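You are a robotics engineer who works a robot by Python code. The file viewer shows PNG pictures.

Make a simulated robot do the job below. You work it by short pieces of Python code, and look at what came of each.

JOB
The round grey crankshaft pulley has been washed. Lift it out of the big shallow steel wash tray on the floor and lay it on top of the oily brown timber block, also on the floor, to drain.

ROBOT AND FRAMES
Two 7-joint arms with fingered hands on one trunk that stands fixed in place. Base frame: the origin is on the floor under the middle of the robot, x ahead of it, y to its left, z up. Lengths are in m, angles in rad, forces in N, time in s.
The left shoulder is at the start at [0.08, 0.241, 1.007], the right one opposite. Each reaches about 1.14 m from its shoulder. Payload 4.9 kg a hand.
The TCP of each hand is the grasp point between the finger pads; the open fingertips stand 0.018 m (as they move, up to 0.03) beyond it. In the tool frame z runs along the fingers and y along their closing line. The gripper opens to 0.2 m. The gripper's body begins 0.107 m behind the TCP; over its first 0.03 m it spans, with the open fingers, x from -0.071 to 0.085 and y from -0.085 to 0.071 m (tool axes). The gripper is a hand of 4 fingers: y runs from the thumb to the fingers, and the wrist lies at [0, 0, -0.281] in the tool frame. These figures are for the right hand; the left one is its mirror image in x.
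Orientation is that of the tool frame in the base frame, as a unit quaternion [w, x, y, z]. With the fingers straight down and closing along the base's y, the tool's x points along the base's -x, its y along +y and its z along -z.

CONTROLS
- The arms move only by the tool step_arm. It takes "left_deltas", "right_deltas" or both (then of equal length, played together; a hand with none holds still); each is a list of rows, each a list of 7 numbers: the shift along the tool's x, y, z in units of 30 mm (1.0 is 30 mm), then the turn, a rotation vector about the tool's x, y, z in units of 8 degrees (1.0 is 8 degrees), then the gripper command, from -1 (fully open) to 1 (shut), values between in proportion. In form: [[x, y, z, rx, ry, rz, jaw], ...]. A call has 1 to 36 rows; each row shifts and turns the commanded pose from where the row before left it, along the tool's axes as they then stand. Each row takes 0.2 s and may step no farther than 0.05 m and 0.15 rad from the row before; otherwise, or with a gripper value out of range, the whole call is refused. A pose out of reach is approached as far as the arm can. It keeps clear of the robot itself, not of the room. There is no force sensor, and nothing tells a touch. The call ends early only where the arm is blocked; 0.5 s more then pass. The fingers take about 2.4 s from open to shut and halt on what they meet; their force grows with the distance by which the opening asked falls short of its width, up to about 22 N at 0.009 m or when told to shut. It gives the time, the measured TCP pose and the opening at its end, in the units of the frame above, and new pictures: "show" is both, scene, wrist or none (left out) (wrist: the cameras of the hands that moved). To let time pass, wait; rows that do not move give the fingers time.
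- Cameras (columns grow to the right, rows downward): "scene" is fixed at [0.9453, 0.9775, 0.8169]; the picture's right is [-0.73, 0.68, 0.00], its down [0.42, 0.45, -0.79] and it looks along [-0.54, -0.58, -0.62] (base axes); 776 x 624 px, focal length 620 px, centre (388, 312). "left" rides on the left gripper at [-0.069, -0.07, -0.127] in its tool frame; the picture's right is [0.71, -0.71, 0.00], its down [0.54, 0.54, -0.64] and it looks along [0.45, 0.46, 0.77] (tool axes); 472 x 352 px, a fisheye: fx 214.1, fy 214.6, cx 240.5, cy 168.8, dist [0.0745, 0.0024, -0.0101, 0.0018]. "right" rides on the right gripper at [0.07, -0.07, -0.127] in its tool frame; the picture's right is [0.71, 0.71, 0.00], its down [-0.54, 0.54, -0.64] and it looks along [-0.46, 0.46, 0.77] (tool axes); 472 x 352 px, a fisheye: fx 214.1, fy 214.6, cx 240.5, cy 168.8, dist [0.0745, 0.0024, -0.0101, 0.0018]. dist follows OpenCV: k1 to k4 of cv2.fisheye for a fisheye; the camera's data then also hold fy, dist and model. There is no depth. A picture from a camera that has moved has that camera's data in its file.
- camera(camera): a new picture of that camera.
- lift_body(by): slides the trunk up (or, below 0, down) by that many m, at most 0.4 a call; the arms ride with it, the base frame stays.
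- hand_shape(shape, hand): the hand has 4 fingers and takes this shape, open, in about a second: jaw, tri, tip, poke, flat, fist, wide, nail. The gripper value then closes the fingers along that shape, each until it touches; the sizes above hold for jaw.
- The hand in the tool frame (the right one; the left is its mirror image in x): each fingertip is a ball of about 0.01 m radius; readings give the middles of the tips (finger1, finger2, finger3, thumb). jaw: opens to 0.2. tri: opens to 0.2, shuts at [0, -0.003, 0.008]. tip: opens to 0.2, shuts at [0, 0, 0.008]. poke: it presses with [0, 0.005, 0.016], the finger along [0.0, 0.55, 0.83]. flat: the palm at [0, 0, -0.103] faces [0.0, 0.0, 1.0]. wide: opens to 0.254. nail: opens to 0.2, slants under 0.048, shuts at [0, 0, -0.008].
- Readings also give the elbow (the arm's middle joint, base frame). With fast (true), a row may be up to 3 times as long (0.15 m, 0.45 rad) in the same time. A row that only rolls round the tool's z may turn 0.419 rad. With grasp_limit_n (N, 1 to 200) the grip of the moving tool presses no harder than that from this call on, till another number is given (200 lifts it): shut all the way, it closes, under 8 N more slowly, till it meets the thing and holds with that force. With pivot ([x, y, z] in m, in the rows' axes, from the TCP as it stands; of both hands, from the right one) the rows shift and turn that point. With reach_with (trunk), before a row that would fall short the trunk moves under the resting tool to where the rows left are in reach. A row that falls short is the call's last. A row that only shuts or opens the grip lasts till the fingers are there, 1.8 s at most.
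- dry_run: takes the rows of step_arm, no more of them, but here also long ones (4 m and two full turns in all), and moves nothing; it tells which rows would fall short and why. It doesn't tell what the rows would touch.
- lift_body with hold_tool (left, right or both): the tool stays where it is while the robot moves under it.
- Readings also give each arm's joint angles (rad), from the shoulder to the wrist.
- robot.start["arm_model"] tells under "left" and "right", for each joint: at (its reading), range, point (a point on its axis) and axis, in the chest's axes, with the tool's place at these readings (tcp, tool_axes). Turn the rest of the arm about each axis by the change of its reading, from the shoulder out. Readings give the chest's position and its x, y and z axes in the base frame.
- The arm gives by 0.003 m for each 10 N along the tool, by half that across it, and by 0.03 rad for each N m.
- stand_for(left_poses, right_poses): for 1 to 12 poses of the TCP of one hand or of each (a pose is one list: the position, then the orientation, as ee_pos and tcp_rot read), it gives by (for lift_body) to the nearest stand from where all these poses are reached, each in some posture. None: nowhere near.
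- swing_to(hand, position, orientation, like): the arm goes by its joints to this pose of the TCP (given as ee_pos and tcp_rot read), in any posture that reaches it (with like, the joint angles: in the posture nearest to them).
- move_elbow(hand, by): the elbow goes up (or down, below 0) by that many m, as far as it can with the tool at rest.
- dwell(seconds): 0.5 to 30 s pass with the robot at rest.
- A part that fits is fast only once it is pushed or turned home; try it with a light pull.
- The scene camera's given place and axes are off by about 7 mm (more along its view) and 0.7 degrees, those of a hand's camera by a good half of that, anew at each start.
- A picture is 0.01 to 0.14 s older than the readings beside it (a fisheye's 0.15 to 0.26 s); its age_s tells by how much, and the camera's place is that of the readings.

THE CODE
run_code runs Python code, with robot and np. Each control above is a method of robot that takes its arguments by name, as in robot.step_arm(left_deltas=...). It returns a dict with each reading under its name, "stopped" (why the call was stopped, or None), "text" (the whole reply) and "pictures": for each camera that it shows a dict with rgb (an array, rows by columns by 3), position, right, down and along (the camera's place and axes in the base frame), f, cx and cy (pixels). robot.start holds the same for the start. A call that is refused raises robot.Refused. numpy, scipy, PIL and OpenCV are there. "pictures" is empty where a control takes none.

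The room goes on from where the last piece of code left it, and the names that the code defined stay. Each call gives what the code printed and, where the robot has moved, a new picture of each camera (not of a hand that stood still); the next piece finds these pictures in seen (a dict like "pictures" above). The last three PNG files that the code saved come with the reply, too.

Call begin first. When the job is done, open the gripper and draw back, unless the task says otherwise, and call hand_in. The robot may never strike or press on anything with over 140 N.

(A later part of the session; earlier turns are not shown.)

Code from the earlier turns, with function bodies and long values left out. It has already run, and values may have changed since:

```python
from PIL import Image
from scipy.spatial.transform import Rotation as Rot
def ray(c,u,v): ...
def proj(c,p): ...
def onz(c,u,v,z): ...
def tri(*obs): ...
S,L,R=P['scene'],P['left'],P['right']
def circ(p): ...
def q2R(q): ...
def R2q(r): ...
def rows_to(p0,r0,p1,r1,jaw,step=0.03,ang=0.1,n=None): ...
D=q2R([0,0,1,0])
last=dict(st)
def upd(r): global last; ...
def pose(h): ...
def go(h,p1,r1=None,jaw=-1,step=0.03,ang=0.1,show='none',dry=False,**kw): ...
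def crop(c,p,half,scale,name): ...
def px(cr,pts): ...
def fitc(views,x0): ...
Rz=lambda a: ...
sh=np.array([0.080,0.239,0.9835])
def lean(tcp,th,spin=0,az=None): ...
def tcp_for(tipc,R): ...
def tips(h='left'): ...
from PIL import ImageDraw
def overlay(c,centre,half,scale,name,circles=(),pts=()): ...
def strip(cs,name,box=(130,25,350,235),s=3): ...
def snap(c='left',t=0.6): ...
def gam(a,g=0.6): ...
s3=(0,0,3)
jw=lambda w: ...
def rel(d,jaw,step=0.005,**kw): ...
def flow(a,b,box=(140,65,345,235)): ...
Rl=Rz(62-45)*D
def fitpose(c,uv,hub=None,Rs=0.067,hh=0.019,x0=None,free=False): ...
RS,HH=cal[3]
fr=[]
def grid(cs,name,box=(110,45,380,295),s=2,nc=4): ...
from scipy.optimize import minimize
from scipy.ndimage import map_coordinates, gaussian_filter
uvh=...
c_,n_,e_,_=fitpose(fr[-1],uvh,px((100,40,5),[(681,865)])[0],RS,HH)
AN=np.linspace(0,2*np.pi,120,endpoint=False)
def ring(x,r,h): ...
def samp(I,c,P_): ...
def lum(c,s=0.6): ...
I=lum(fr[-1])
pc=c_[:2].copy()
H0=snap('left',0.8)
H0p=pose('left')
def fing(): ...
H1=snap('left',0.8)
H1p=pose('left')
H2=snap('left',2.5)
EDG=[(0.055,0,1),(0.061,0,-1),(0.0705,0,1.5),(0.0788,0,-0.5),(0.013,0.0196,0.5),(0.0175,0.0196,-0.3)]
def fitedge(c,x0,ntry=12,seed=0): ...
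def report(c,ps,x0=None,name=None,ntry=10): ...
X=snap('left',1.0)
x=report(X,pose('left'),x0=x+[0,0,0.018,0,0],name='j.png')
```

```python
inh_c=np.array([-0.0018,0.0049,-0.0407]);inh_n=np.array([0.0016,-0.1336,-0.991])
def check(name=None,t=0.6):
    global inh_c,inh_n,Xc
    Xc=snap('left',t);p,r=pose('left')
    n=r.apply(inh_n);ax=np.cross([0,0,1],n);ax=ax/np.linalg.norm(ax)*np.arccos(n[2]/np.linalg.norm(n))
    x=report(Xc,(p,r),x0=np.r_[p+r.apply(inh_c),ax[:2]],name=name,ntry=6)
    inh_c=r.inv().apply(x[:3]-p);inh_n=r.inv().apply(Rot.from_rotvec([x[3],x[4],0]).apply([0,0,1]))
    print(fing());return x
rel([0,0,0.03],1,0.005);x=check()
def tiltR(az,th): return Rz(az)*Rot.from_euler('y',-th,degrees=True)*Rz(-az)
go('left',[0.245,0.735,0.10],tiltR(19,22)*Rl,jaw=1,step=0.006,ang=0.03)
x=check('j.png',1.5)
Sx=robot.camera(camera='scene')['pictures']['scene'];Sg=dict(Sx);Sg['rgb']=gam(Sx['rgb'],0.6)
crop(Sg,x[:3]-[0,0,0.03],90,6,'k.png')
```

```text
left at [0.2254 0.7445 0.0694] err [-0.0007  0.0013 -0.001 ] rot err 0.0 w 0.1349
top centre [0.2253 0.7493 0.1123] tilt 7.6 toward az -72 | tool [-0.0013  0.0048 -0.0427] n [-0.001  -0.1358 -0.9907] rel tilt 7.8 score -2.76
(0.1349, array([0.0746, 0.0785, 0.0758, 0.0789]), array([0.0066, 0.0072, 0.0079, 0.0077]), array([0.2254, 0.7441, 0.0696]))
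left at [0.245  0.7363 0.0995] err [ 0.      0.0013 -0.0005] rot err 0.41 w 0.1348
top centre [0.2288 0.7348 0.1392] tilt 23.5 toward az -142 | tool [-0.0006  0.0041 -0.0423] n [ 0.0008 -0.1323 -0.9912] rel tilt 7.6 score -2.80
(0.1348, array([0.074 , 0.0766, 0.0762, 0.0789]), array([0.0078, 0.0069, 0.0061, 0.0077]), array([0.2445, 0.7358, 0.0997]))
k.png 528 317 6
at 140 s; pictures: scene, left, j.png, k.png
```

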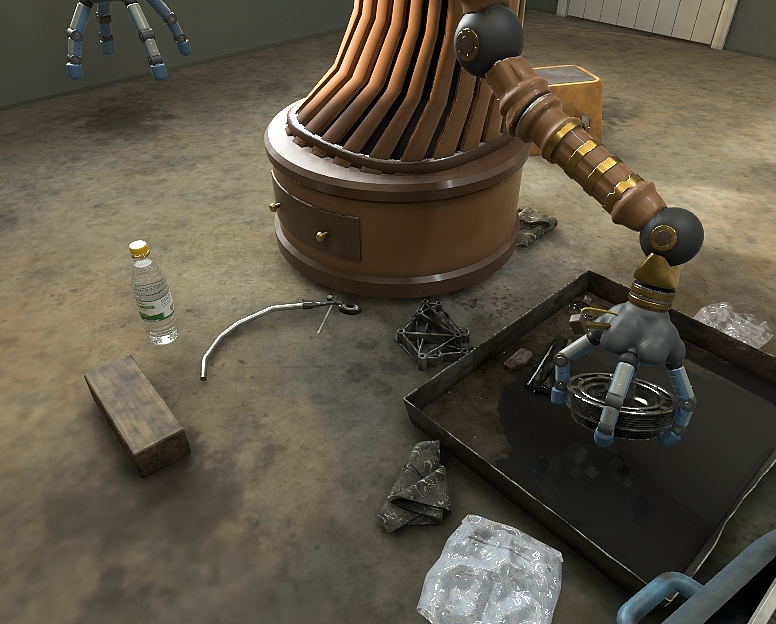

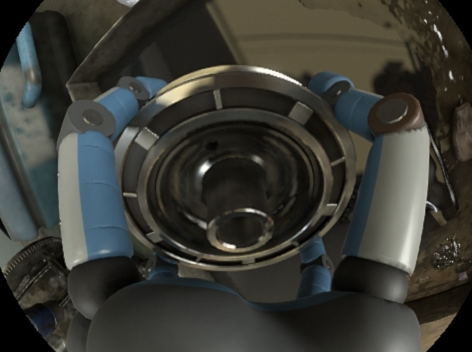

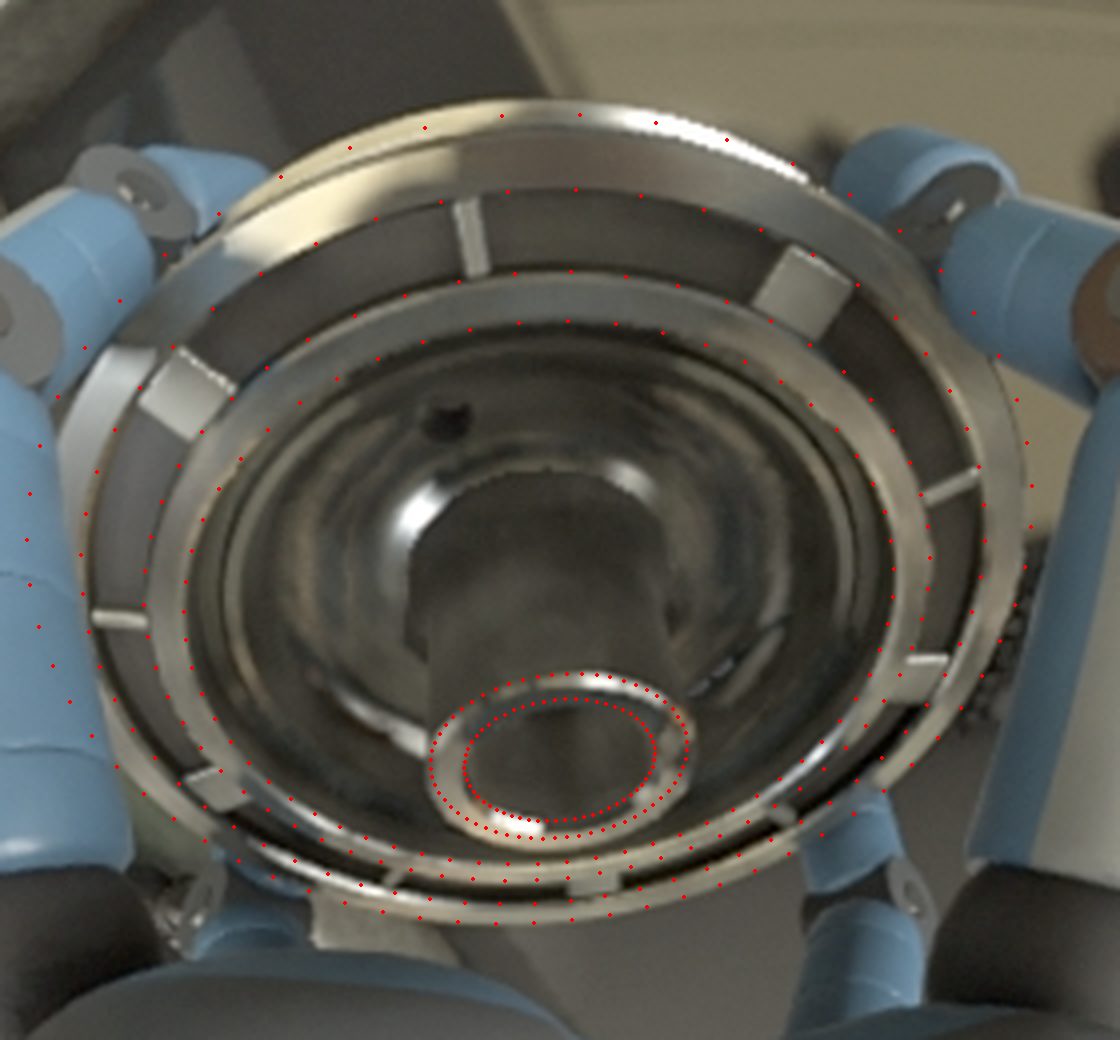

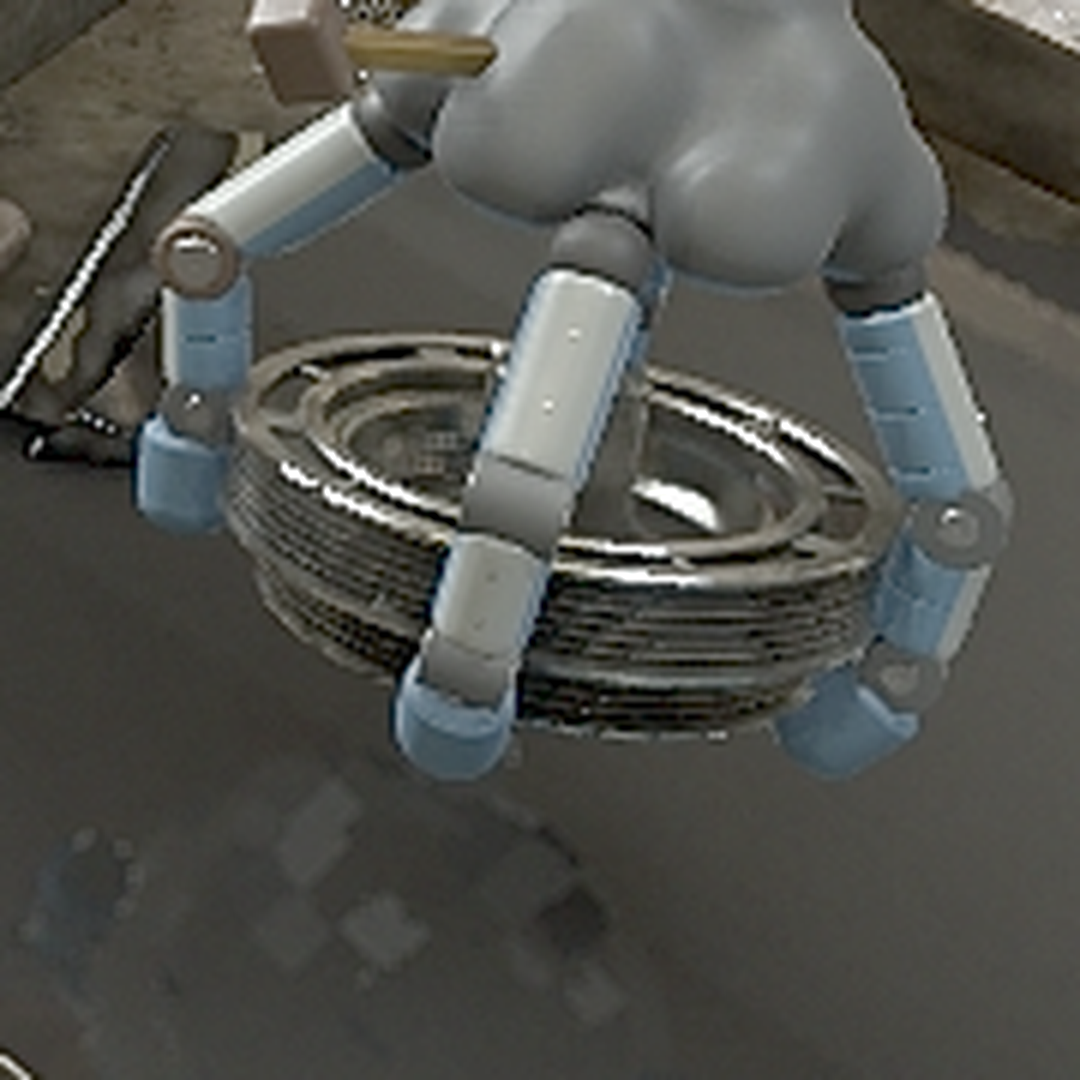

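```python
inh_c=np.array([-0.001,0.004,-0.042]);inh_n=np.array([0.0,-0.134,-0.991]);inh_n/=np.linalg.norm(inh_n)
HB=0.050
BZ=0.063;BC=np.array([0.760,0.159]);BAZ=-3.5;BW=0.041
def place_pose(psi,thumb_az,off=0.0,along=0.008,dz=0.0):
    # pulley normal leans psi toward the robot, about the block's long edge
    u=Rz(BAZ).apply([1,0,0]);v=Rz(BAZ).apply([0,1,0])
    T=tiltR(BAZ,psi)
    R0=Rz(thumb_az+90)*D
    n0=R0.apply(inh_n);ax=np.cross(n0,[0,0,1]);A=Rot.from_rotvec(ax/np.linalg.norm(ax)*np.arccos(n0[2]))
    R=T*A*R0
    piv=np.r_[BC,BZ]-u*BW+v*along
    base=piv+T.apply(u*(BW+off))+[0,0,dz]
    top=base+T.apply([0,0,HB])
    return top-R.apply(inh_c),R
for psi in (12,14,16,18):
    for off in (0,-0.005):
        p,R_=place_pose(psi,-22,off);w=p-0.281*R_.apply([0,0,1])
        tp=p+R_.apply(np.array(last['left_fingertips']))
        print(psi,off,p,'wrist',round(np.linalg.norm(w-sh),4),'tips x',tp[:,0],'z',tp[:,2])
def path_rows(wps,jaw,step,ang):
    p0,r0=pose('left');rows=[]
    for p1,r1 in wps:
        rows+=rows_to(p0,r0,p1,r1,jaw,step,ang);p0,r0=np.array(p1),r1
    return rows
pf,Rf=place_pose(16,-22)
wps=[([0.26,0.70,0.19],Rl),([0.55,0.40,0.19],Rz(50)*D),(pf+[-0.01,0,0.08],Rf),(pf,Rf)]
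print(robot.dry_run(left_deltas=path_rows(wps,1,0.04,0.14))['text'])
```

```text
12 0 [0.7661 0.1626 0.0821] wrist 0.8727 tips x [0.794  0.7015 0.7398 0.8375] z [0.0789 0.0505 0.0712 0.1006]
12 -0.005 [0.7612 0.1629 0.081 ] wrist 0.8701 tips x [0.7891 0.6966 0.7349 0.8326] z [0.0779 0.0495 0.0702 0.0996]
14 0 [0.7654 0.1627 0.0837] wrist 0.8673 tips x [0.7934 0.7019 0.7395 0.8361] z [0.0814 0.0499 0.0721 0.1048]
14 -0.005 [0.7605 0.163  0.0825] wrist 0.8649 tips x [0.7886 0.6971 0.7346 0.8312] z [0.0802 0.0487 0.0708 0.1036]
16 0 [0.7646 0.1627 0.0853] wrist 0.8622 tips x [0.7927 0.7024 0.7392 0.8345] z [0.0838 0.0492 0.0729 0.1089]
16 -0.005 [0.7598 0.163  0.0839] wrist 0.86 tips x [0.7879 0.6976 0.7344 0.8298] z [0.0824 0.0478 0.0715 0.1075]
18 0 [0.7638 0.1628 0.0869] wrist 0.8576 tips x [0.792  0.7029 0.7388 0.8329] z [0.0862 0.0486 0.0738 0.1129]
18 -0.005 [0.7591 0.1631 0.0853] wrist 0.8556 tips x [0.7872 0.6982 0.7341 0.8281] z [0.0846 0.047  0.0722 0.1114]
every row is in reach
left fingertips at the last pose, as now bent (base frame): [[0.794, 0.233, 0.082], [0.704, 0.191, 0.046], [0.741, 0.093, 0.069], [0.837, 0.135, 0.106]]
at 140 s; pictures: scene
```

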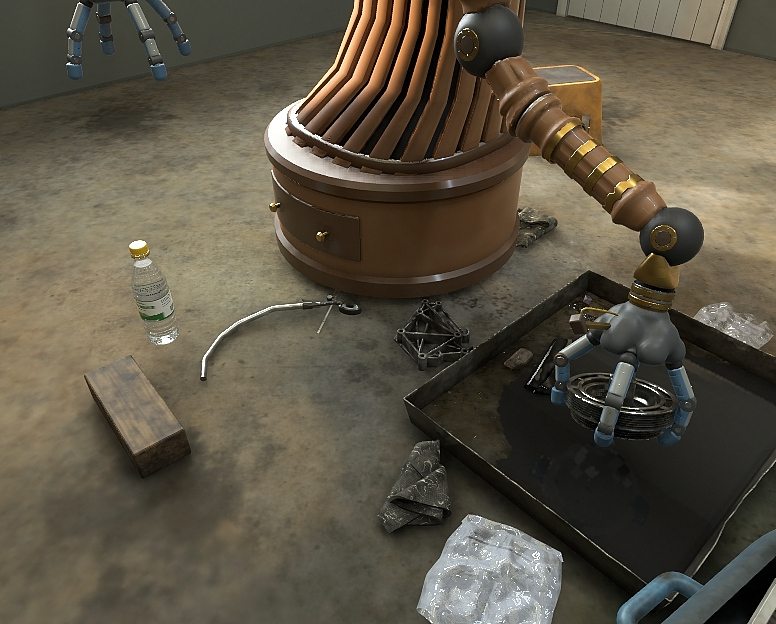

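```python
go('left',[0.25,0.725,0.19],Rl,jaw=1,step=0.008,ang=0.03)
x=check(t=2.0)
go('left',[0.55,0.36,0.19],Rz(55)*D,jaw=1,step=0.015,ang=0.04)
x=check()
print(last['left_joint angles'])
Y1=Xc
Image.fromarray(gam(Y1['rgb'],0.8)).resize((1416,1056),Image.LANCZOS).save('j.png')
for ta in (-22,-16,-12,-8):
    pf,Rf=place_pose(16,ta,-0.003)
    print(ta,robot.dry_run(left_deltas=path_rows([(pf+[-0.01,0,0.08],Rf),(pf+[0,0,-0.004],Rf)],1,0.02,0.1))['text'])
```

```text
left at [0.2514 0.7239 0.1916] err [ 0.0014 -0.0011  0.0016] rot err 0.27 w 0.1348
top centre [0.2496 0.7275 0.2324] tilt 8.1 toward az -72 | tool [ 0.0003  0.0042 -0.0411] n [-0.0033 -0.1387 -0.9903] rel tilt 8.0 score -2.70
(0.1348, array([0.074 , 0.0765, 0.0759, 0.0789]), array([0.0078, 0.0078, 0.0071, 0.0077]), array([0.2511, 0.7237, 0.1912]))
left at [0.5484 0.3606 0.1887] err [-0.0016  0.0006 -0.0013] rot err 0.49 w 0.1347
top centre [0.5479 0.3627 0.2307] tilt 7.7 toward az -38 | tool [-0.0014  0.0017 -0.0423] n [ 0.0021 -0.1332 -0.9911] rel tilt 7.7 score -2.64
(0.1347, array([0.074 , 0.0765, 0.0759, 0.0789]), array([0.0078, 0.0078, 0.0071, 0.0077]), array([0.5485, 0.3607, 0.1884]))
[0.208, 0.068, 0.047, 1.438, -0.007, -1.499, 2.278]
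-22 every row is in reach
left fingertips at the last pose, as now bent (base frame): [[0.788, 0.232, 0.078], [0.698, 0.191, 0.042], [0.735, 0.093, 0.065], [0.83, 0.133, 0.102]]
-16 every row is in reach
left fingertips at the last pose, as now bent (base frame): [[0.781, 0.235, 0.076], [0.696, 0.184, 0.042], [0.742, 0.091, 0.067], [0.833, 0.142, 0.102]]
-12 every row is in reach
left fingertips at the last pose, as now bent (base frame): [[0.777, 0.237, 0.074], [0.695, 0.18, 0.042], [0.748, 0.091, 0.069], [0.835, 0.148, 0.103]]
-8 every row is in reach
left fingertips at the last pose, as now bent (base frame): [[0.772, 0.237, 0.073], [0.694, 0.174, 0.041], [0.753, 0.09, 0.07], [0.836, 0.153, 0.103]]
at 153 s; pictures: scene, left, j.png
```

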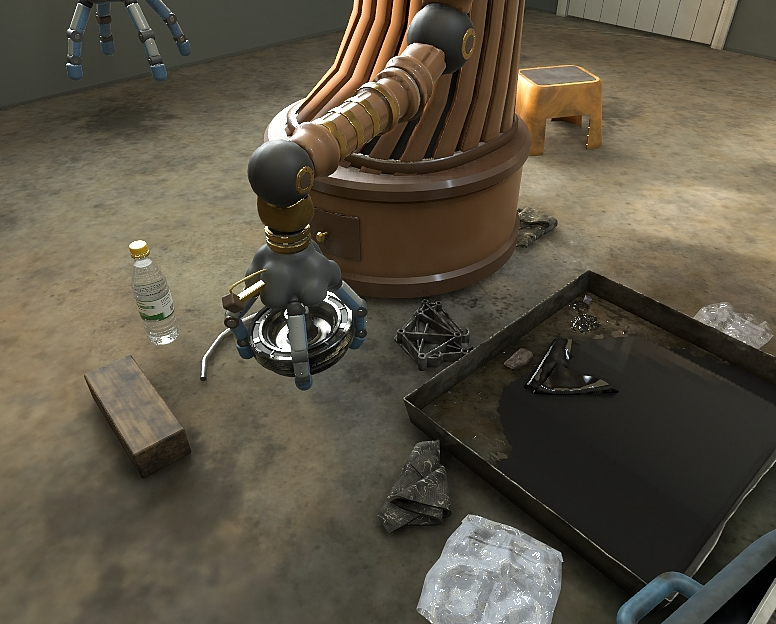

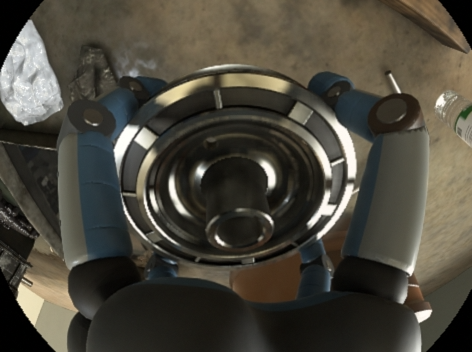

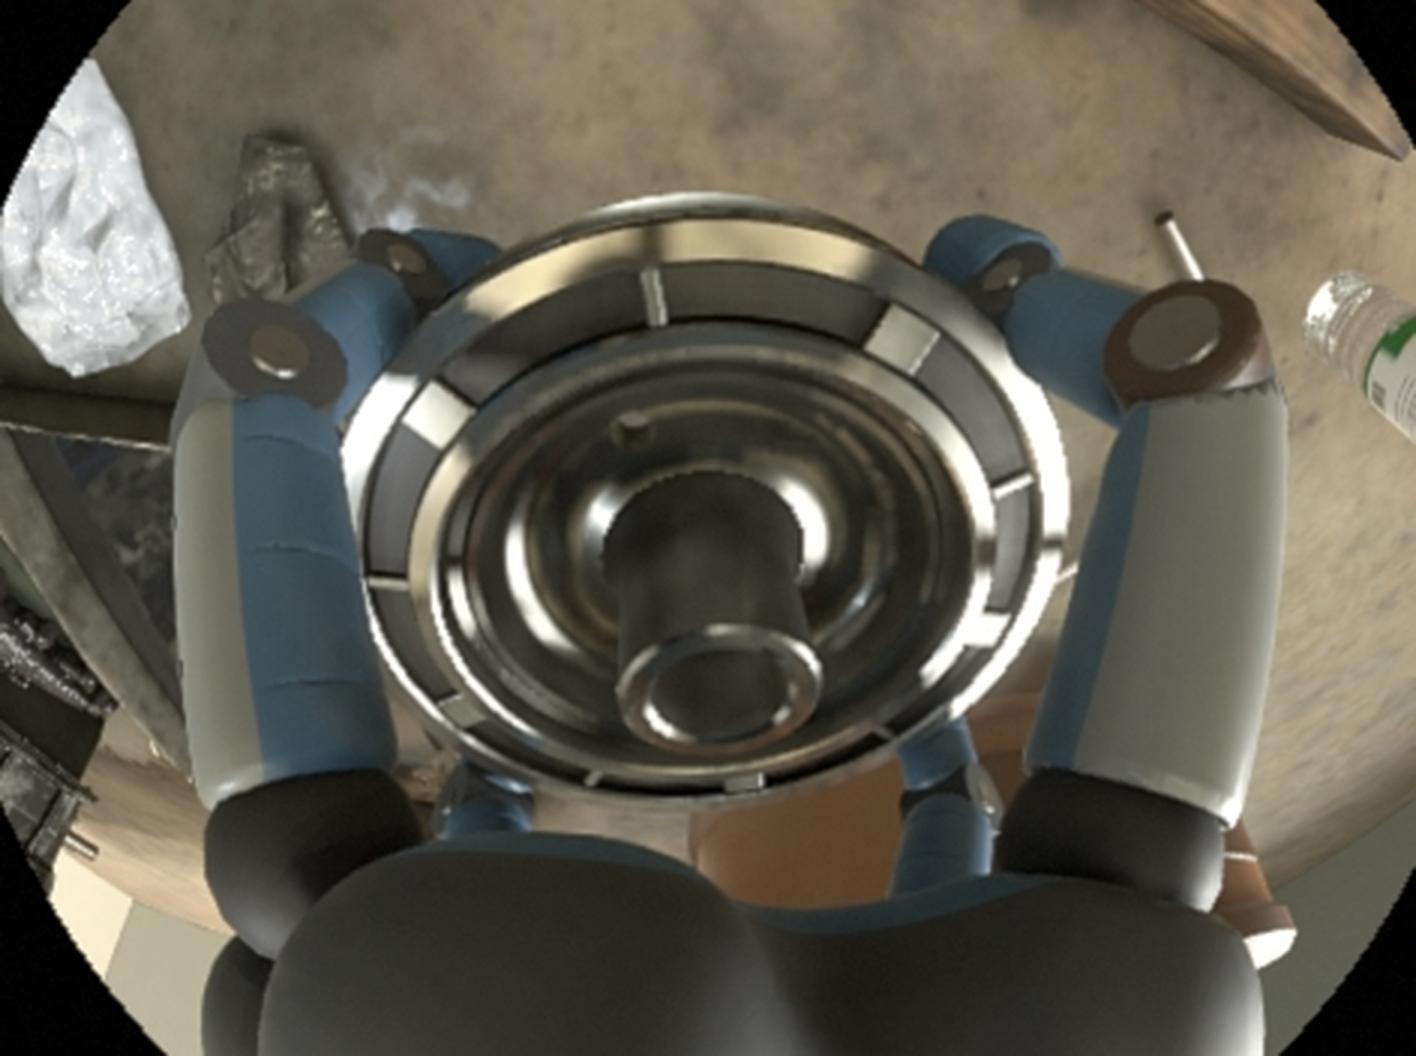

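```python
TA=-14
pf,Rf=place_pose(16,TA,-0.003)
go('left',[0.63,0.21,0.18],Rf,jaw=1,step=0.012,ang=0.03)
x=check();Y2=Xc
print(last['left_joint angles'])
corn=np.array([[0.7939,0.0434,0.063],[0.7121,0.0484,0.063],[0.7263,0.2738,0.063],[0.8072,0.2697,0.063]])
def ovl(c,name,pts,s=3,g=0.8,box=None):
    box=box or (0,0,c['rgb'].shape[1],c['rgb'].shape[0])
    im=Image.fromarray(gam(c['rgb'],g)).crop(box).resize(((box[2]-box[0])*s,(box[3]-box[1])*s),Image.LANCZOS);d=ImageDraw.Draw(im)
    for p in pts:
        q=(proj(c,p)-box[:2]+.5)*s-.5;d.ellipse([*(q-2.5),*(q+2.5)],fill='lime')
    im.save(name)
edge=[corn[i]+(corn[(i+1)%4]-corn[i])*t for i in range(4) for t in np.linspace(0,1,8,endpoint=False)]
ovl(Y2,'j.png',edge)
```

```text
left at [0.6305 0.2102 0.1791] err [ 0.0005  0.0002 -0.0009] rot err 0.1 w 0.1339
top centre [0.6103 0.2147 0.2172] tilt 16.0 toward az 176 | tool [-0.0014  0.0038 -0.043 ] n [-0.0006 -0.1335 -0.991 ] rel tilt 7.7 score -2.66
(0.1339, array([0.074 , 0.078 , 0.0751, 0.0764]), array([0.0078, 0.0069, 0.0066, 0.0079]), array([0.6304, 0.2104, 0.1792]))
[0.047, -0.017, -0.084, 1.457, 0.04, -1.026, 2.913]
at 157 s; pictures: scene, left, j.png
```

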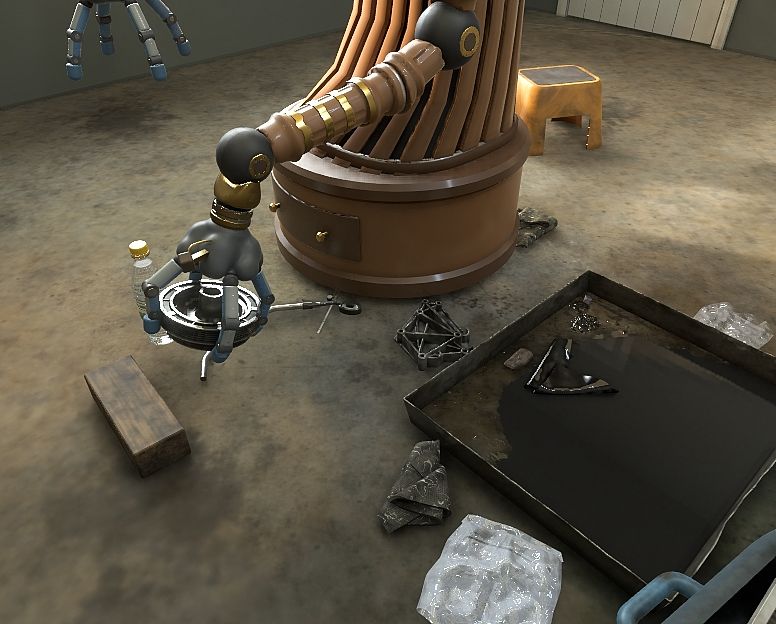

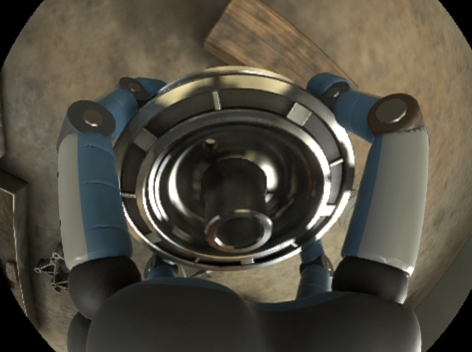

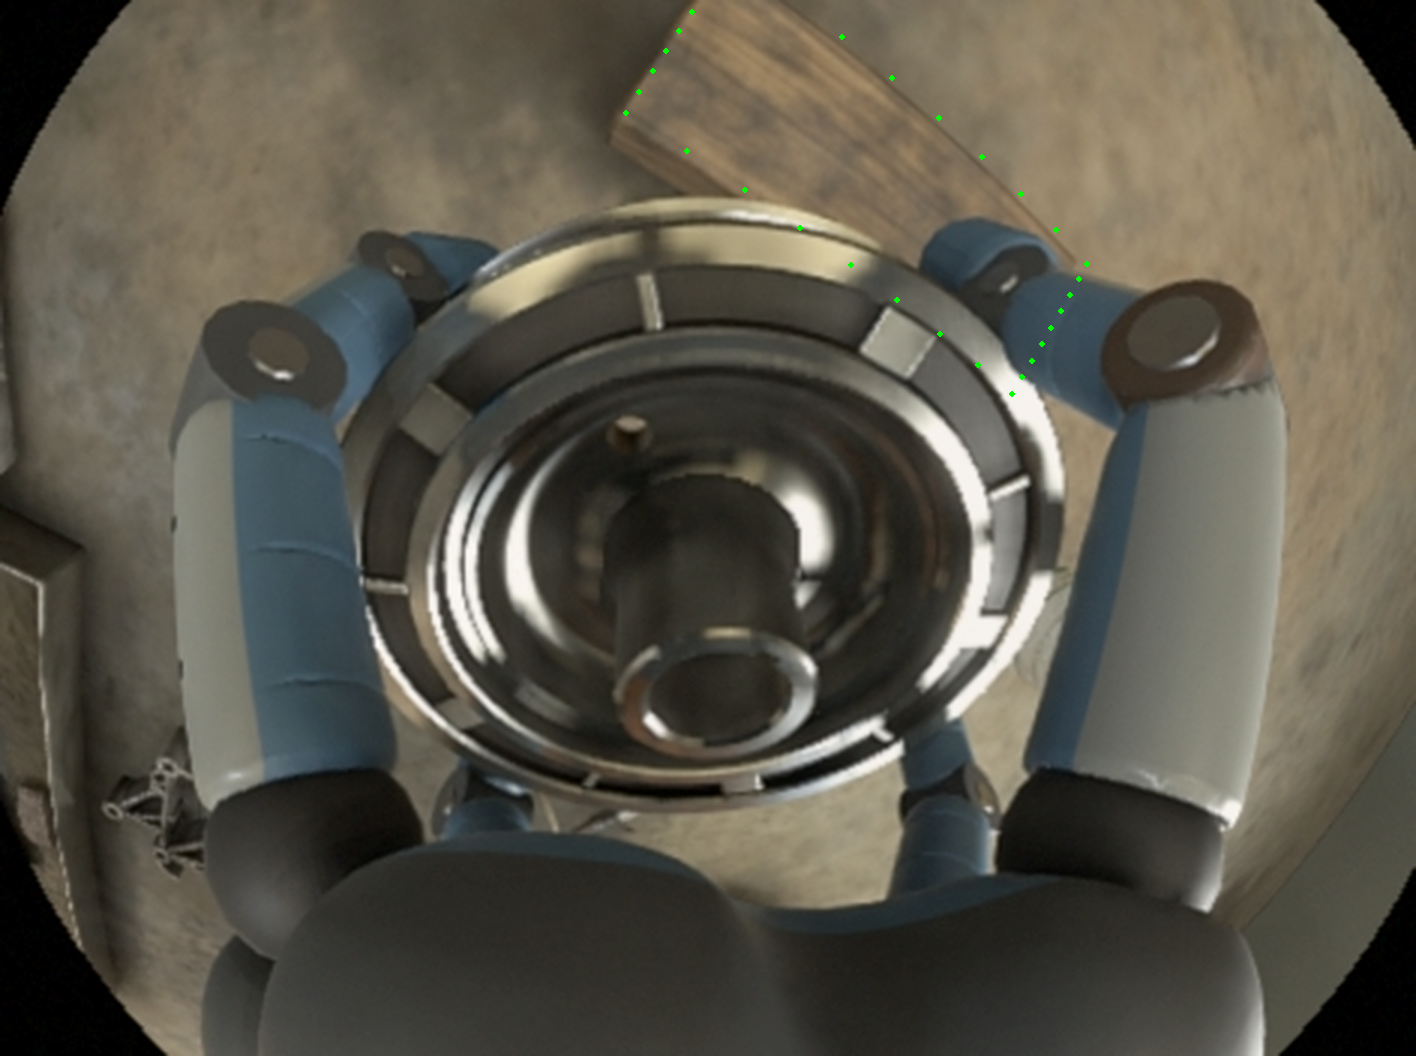

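```python
print(tri((Y2,*px(s3,[(618,122)])[0]),(S,40+577/4,220+835/4),(R,80+912/6,40+962/6)))
for uv in [(618,122),(780,0),(930,118),(1075,258)]: print(onz(Y2,*px(s3,[uv])[0],0.063))
BC=np.array([0.7565,0.160])
pf,Rf=place_pose(16,TA,-0.002)
go('left',pf+[-0.002,0,0.06],Rf,jaw=1,step=0.01)
go('left',pf+[-0.002,0,0.04],Rf,jaw=1,step=0.005)
x=check();Y3=Xc
print(last['left_joint angles'],tips())
corn2=corn+[-0.0035,0.001,0]
edge=[corn2[i]+(corn2[(i+1)%4]-corn2[i])*t for i in range(4) for t in np.linspace(0,1,8,endpoint=False)]
ovl(Y3,'j.png',edge)
Sx=robot.camera(camera='scene')['pictures']['scene']
ovl(Sx,'k.png',edge+list(tips()),5,0.8,(40,270,260,490))
```

```text
(array([0.7247, 0.274 , 0.0629]), [0.003, 0.0044, 0.0014])
[0.7217 0.2749 0.063 ]
[0.8021 0.2432 0.063 ]
[0.7975 0.1604 0.063 ]
[0.7913 0.0527 0.063 ]
left at [0.7593 0.1649 0.1441] err [0.0014 0.0002 0.0003] rot err 0.15 w 0.1317
left at [0.7559 0.1632 0.1226] err [-0.002  -0.0015 -0.0012] rot err 0.08 w 0.1317
top centre [0.7376 0.1668 0.1601] tilt 16.1 toward az 177 | tool [-0.0011  0.0021 -0.0417] n [ 0.0036 -0.1326 -0.9912] rel tilt 7.6 score -2.69
(0.1317, array([0.074 , 0.0786, 0.075 , 0.0764]), array([0.0083, 0.0064, 0.0061, 0.0079]), array([0.7558, 0.1632, 0.1226]))
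[-0.087, 0.377, -0.047, 0.792, 0.019, -0.752, 3.014] [[0.7736 0.2353 0.1175]
 [0.6884 0.1807 0.0855]
 [0.7379 0.0909 0.112 ]
 [0.8265 0.1441 0.1456]]
at 163 s; pictures: scene, left, j.png, k.png
```

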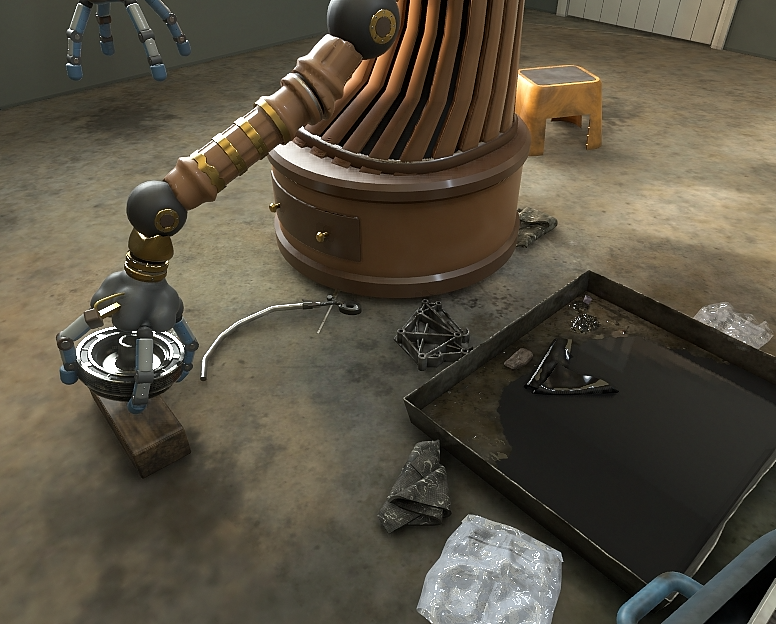

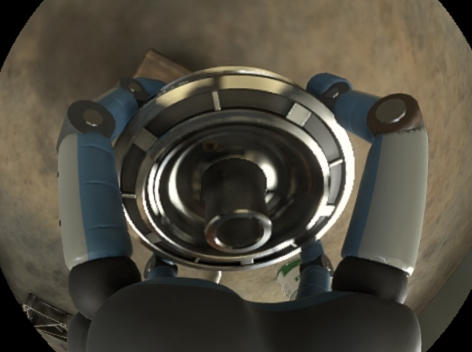

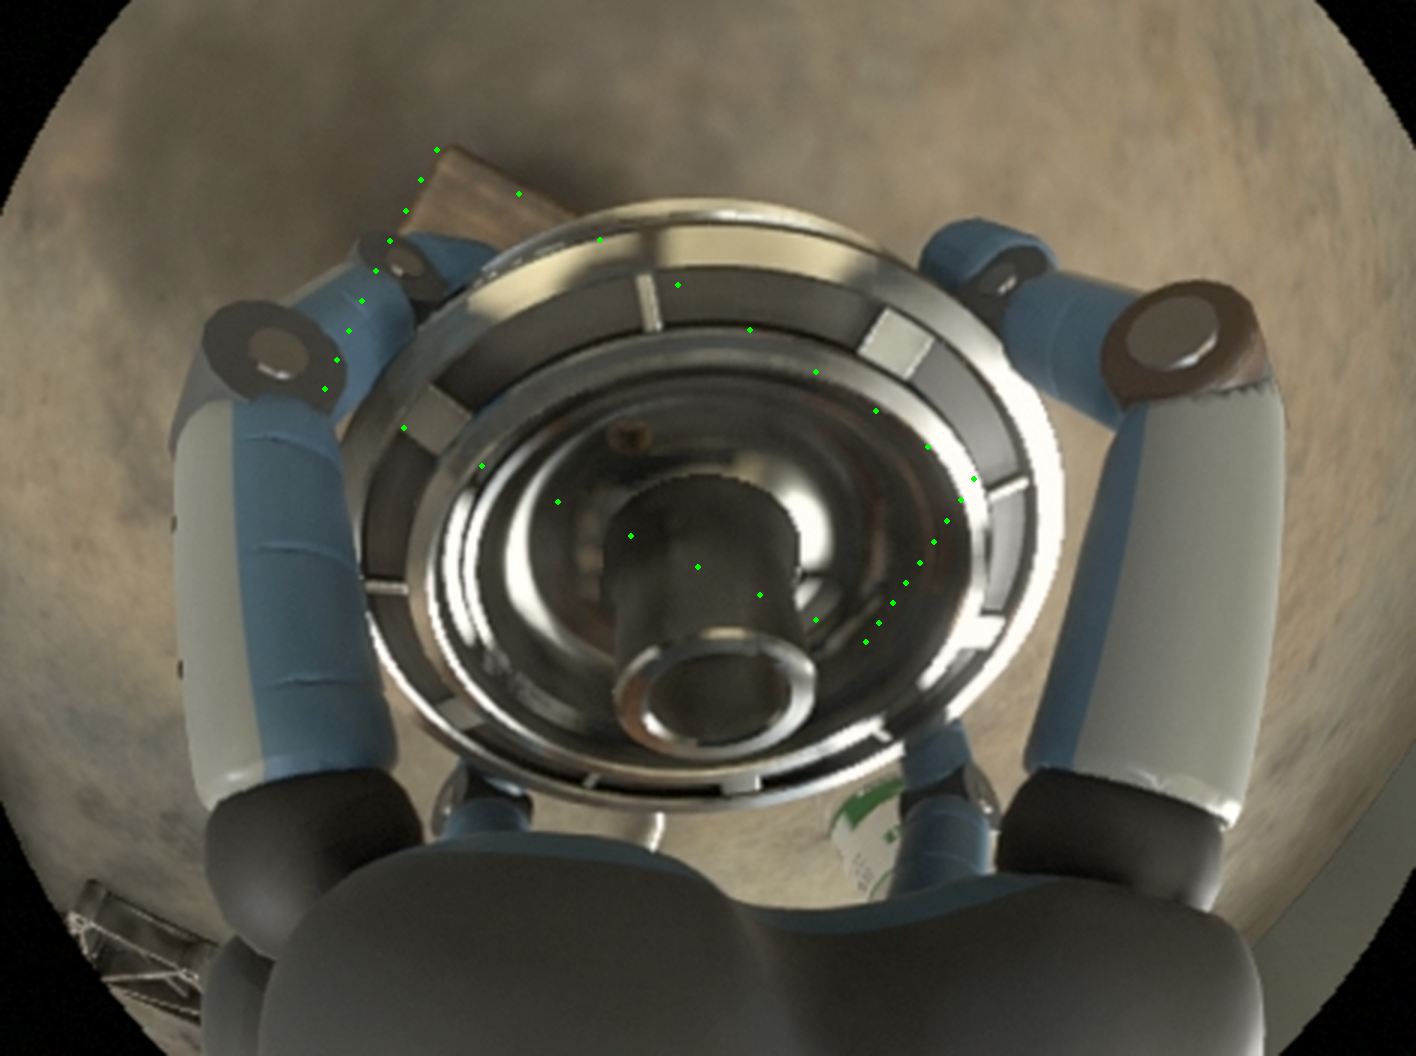

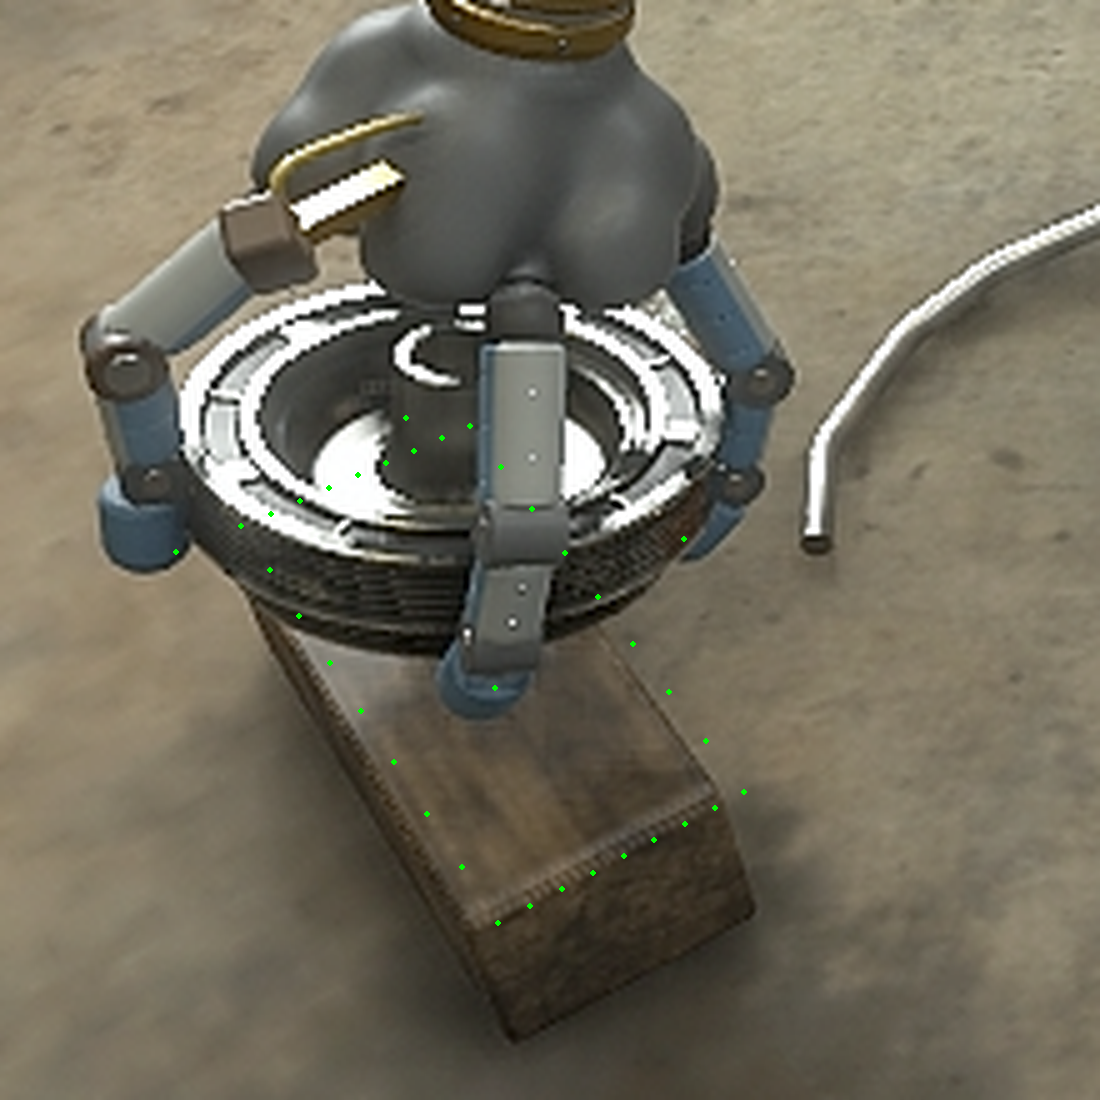

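```python
BC=np.array([0.7575,0.159]);TA=-18
inh_c=np.array([-0.0012,0.003,-0.042])
pf,Rf=place_pose(16,TA,-0.002);print(pf,np.linalg.norm(pf-0.281*Rf.apply([0,0,1])-sh))
print(go('left',pf+[0,0,-0.006],Rf,jaw=1,step=0.005,dry=True))
go('left',pf+[0,0,0.02],Rf,jaw=1,step=0.004,ang=0.02)
upd(robot.dwell(seconds=0.5))
go('left',pf+[0,0,0.008],Rf,jaw=1,step=0.003,ang=0.02)
x=check();print(last['left_joint angles'])
def base_of(x):
    n=Rot.from_rotvec([x[3],x[4],0]).apply([0,0,1]);return x[:3]-HB*n
print('base',base_of(x))
for i in range(3):
    rel([0,0,-0.003],1,0.0015)
    x=check();print('base',base_of(x),last['left_joint angles'],last['stopped'])
Sx=robot.camera(camera='scene')['pictures']['scene']
ovl(Sx,'k.png',[],5,0.8,(40,270,260,490))
```

```text
[0.7595 0.1634 0.0844] 0.8593781946220074
every row is in reach
left fingertips at the last pose, as now bent (base frame): [[0.782, 0.235, 0.076], [0.694, 0.187, 0.041], [0.738, 0.093, 0.066], [0.83, 0.141, 0.102]]
left at [0.7595 0.1645 0.1055] err [0.     0.0011 0.0011] rot err 0.29 w 0.1317
left at [0.76   0.1632 0.0926] err [ 0.0005 -0.0002  0.0002] rot err 0.11 w 0.1317
top centre [0.7408 0.1658 0.1309] tilt 16.2 toward az 178 | tool [ 0.0008  0.0026 -0.0429] n [ 0.0098 -0.1297 -0.9915] rel tilt 7.5 score -2.61
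(0.1317, array([0.074 , 0.0786, 0.075 , 0.0764]), array([0.0083, 0.0064, 0.0061, 0.0079]), array([0.7601, 0.1632, 0.0926]))
[-0.101, 0.48, -0.016, 0.531, 0.04, -0.599, 2.911]
base [0.7547 0.1652 0.0829]
left at [0.7597 0.1637 0.0888] err [-0.0004  0.0005 -0.0008] rot err 0.22 w 0.1317
top centre [0.7414 0.1662 0.1265] tilt 16.2 toward az 178 | tool [ 0.0007  0.0018 -0.0419] n [ 0.0107 -0.132  -0.9912] rel tilt 7.6 score -2.61
(0.1317, array([0.074 , 0.0786, 0.075 , 0.0764]), array([0.0083, 0.0064, 0.0061, 0.0079]), array([0.7597, 0.1638, 0.0888]))
base [0.7553 0.1657 0.0785] [-0.099, 0.494, -0.021, 0.496, 0.044, -0.576, 2.911] None
left at [0.7602 0.1621 0.0877] err [ 0.0005 -0.0017  0.0019] rot err 0.0 w 0.1317
top centre [0.7405 0.1662 0.1243] tilt 16.1 toward az 178 | tool [-0.0004  0.004  -0.0415] n [ 0.0092 -0.1311 -0.9913] rel tilt 7.6 score -2.61
(0.1317, array([0.074 , 0.0786, 0.075 , 0.0764]), array([0.0083, 0.0064, 0.0061, 0.0079]), array([0.7601, 0.1621, 0.0877]))
base [0.7544 0.1656 0.0762] [-0.103, 0.51, -0.01, 0.457, 0.042, -0.555, 2.908] None
left at [0.7606 0.1625 0.0853] err [0.0005 0.0004 0.0006] rot err 0.25 w 0.1317
top centre [0.741  0.1667 0.1219] tilt 16.3 toward az 176 | tool [-0.0003  0.0037 -0.0417] n [ 0.0094 -0.1305 -0.9914] rel tilt 7.5 score -2.61
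(0.1317, array([0.074 , 0.0786, 0.0749, 0.0764]), array([0.0083, 0.0064, 0.0077, 0.0079]), array([0.7605, 0.1626, 0.0851]))
base [0.7549 0.1659 0.0739] [-0.103, 0.525, -0.009, 0.422, 0.052, -0.536, 2.896] None
at 173 s; pictures: scene, left, k.png
```

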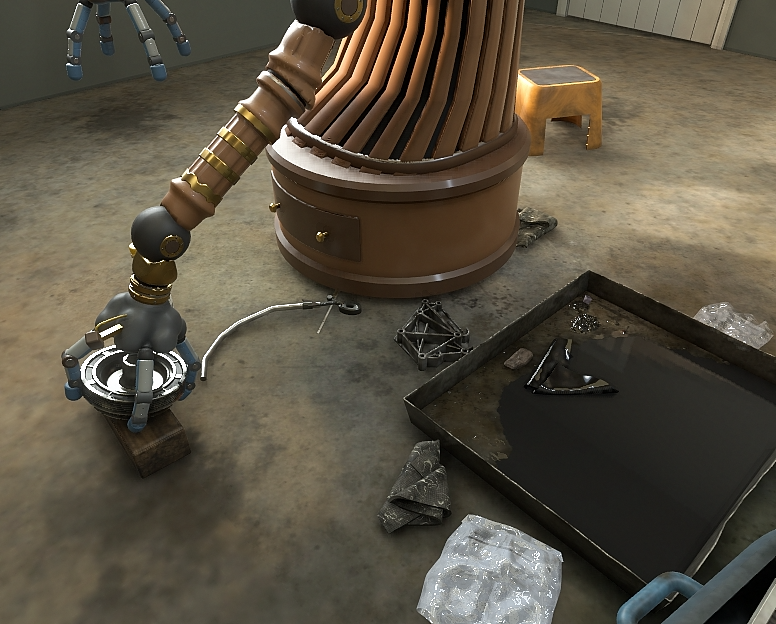

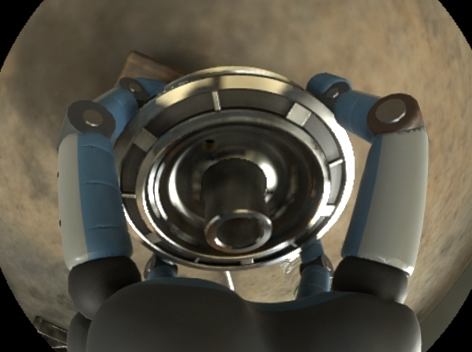

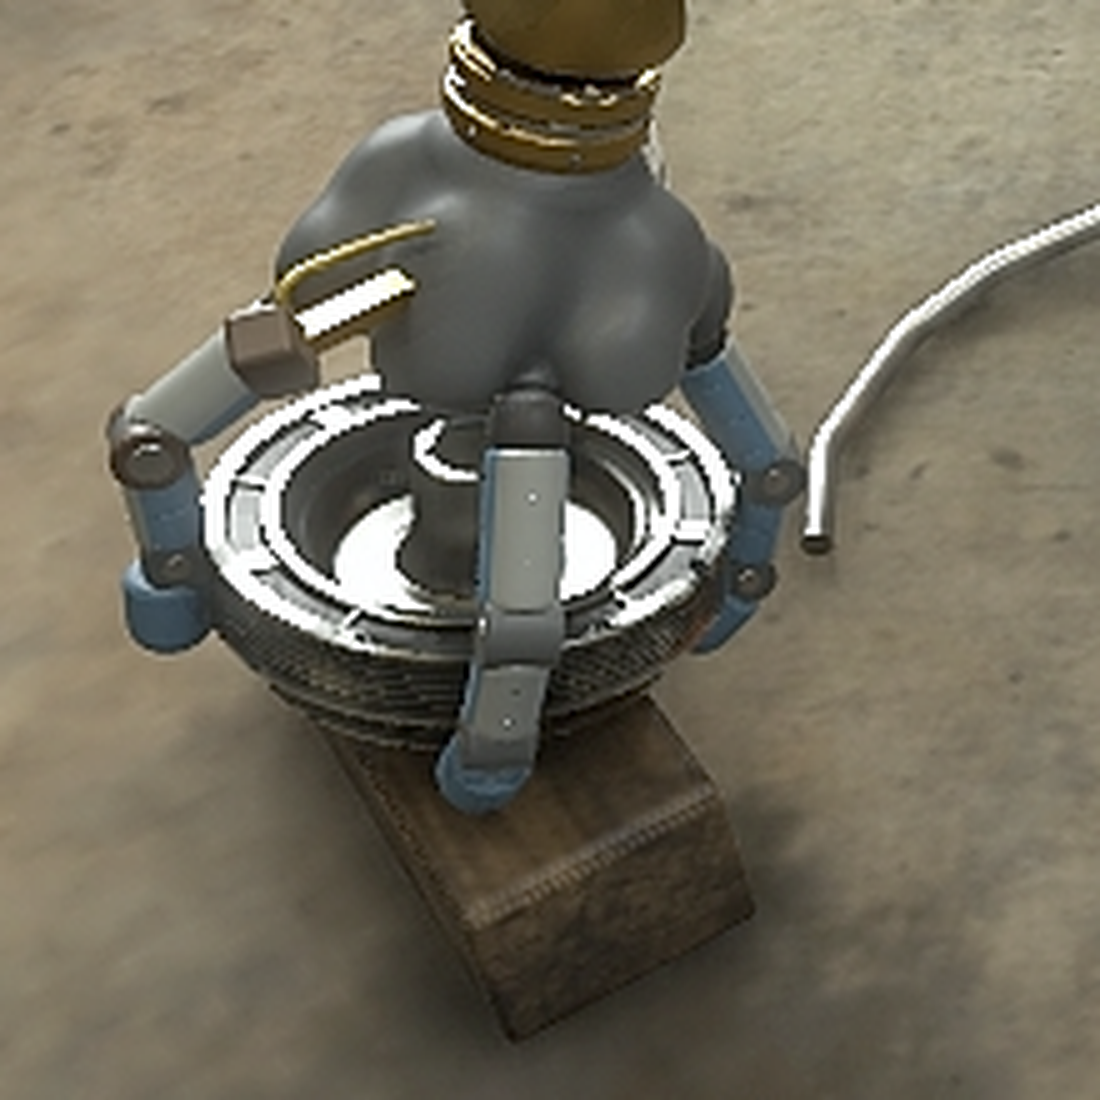

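```python
rel([0,0,-0.0015],1,0.0015)
x=check();print('base',base_of(x))
scs=[]
for w in (0.122,0.126,0.130,0.134,0.138,0.142):
    upd(robot.step_arm(left_deltas=[[0,0,0,0,0,0,jw(w)]]*2))
    print('--',w);x=check(t=0.5);b=base_of(x);print('base',b)
    scs.append(robot.camera(camera='scene')['pictures']['scene'])
    if b[0]<0.742: print('moved toward the edge, pause');break
grid(scs,'m.png',(50,320,220,490),3,3)
```

```text
left at [0.7605 0.1627 0.0848] err [0.     0.0001 0.0012] rot err 0.19 w 0.1317
top centre [0.7414 0.1671 0.1222] tilt 16.2 toward az 176 | tool [-0.0009  0.0027 -0.0429] n [ 0.0123 -0.1305 -0.9914] rel tilt 7.5 score -2.61
(0.1317, array([0.074 , 0.0786, 0.0749, 0.0764]), array([0.0083, 0.0064, 0.0077, 0.0079]), array([0.7602, 0.1624, 0.0839]))
base [0.7553 0.166  0.0742]
-- 0.122
top centre [0.7413 0.1672 0.1223] tilt 16.2 toward az 175 | tool [-0.001   0.0026 -0.043 ] n [ 0.0108 -0.1301 -0.9914] rel tilt 7.5 score -2.62
(0.1317, array([0.074 , 0.0786, 0.0749, 0.0764]), array([0.0083, 0.0064, 0.0077, 0.0079]), array([0.7601, 0.1624, 0.0838]))
base [0.7552 0.166  0.0742]
-- 0.126
top centre [0.7412 0.1676 0.122 ] tilt 16.1 toward az 175 | tool [-0.0012  0.003  -0.0428] n [ 0.0089 -0.132  -0.9912] rel tilt 7.6 score -2.61
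(0.133, array([0.0747, 0.0786, 0.0749, 0.0772]), array([0.0076, 0.0064, 0.0077, 0.0084]), array([0.7602, 0.1625, 0.0839]))
base [0.755  0.1664 0.074 ]
-- 0.13
top centre [0.7411 0.168  0.1219] tilt 16.0 toward az 175 | tool [-0.0012  0.0033 -0.0425] n [ 0.0095 -0.1335 -0.991 ] rel tilt 7.7 score -2.61
(0.1352, array([0.0751, 0.0797, 0.0764, 0.0772]), array([0.0077, 0.0074, 0.0086, 0.0084]), array([0.7602, 0.1628, 0.0841]))
base [0.7548 0.1668 0.0738]
-- 0.134
top centre [0.7415 0.1675 0.1189] tilt 15.6 toward az 173 | tool [-0.0004  0.0057 -0.039 ] n [-0.0078 -0.1331 -0.9911] rel tilt 7.7 score -2.67
(0.1368, array([0.0798, 0.0849, 0.0786, 0.0772]), array([0.0082, 0.0063, 0.0083, 0.0084]), array([0.7615, 0.1629, 0.0852]))
base [0.7548 0.1659 0.0707]
-- 0.138
top centre [0.7508 0.1673 0.1103] tilt 0.3 toward az -21 | tool [-0.005   0.0025 -0.031 ] n [-0.0504 -0.4189 -0.9066] rel tilt 25.0 score -3.00
(0.1401, array([0.0856, 0.0798, 0.08  , 0.0772]), array([0.0075, 0.0065, 0.0073, 0.0084]), array([0.764 , 0.1592, 0.0829]))
base [0.7505 0.1674 0.0603]
-- 0.142
top centre [0.7503 0.1689 0.1085] tilt 0.2 toward az -161 | tool [-0.0041  0.0033 -0.0283] n [-0.05   -0.4015 -0.9145] rel tilt 23.9 score -2.98
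(0.1442, array([0.088 , 0.0794, 0.0798, 0.0785]), array([0.0075, 0.0067, 0.0071, 0.0089]), array([0.7632, 0.1618, 0.0837]))
base [0.7505 0.1689 0.0585]
at 182 s; pictures: scene, left, m.png
```

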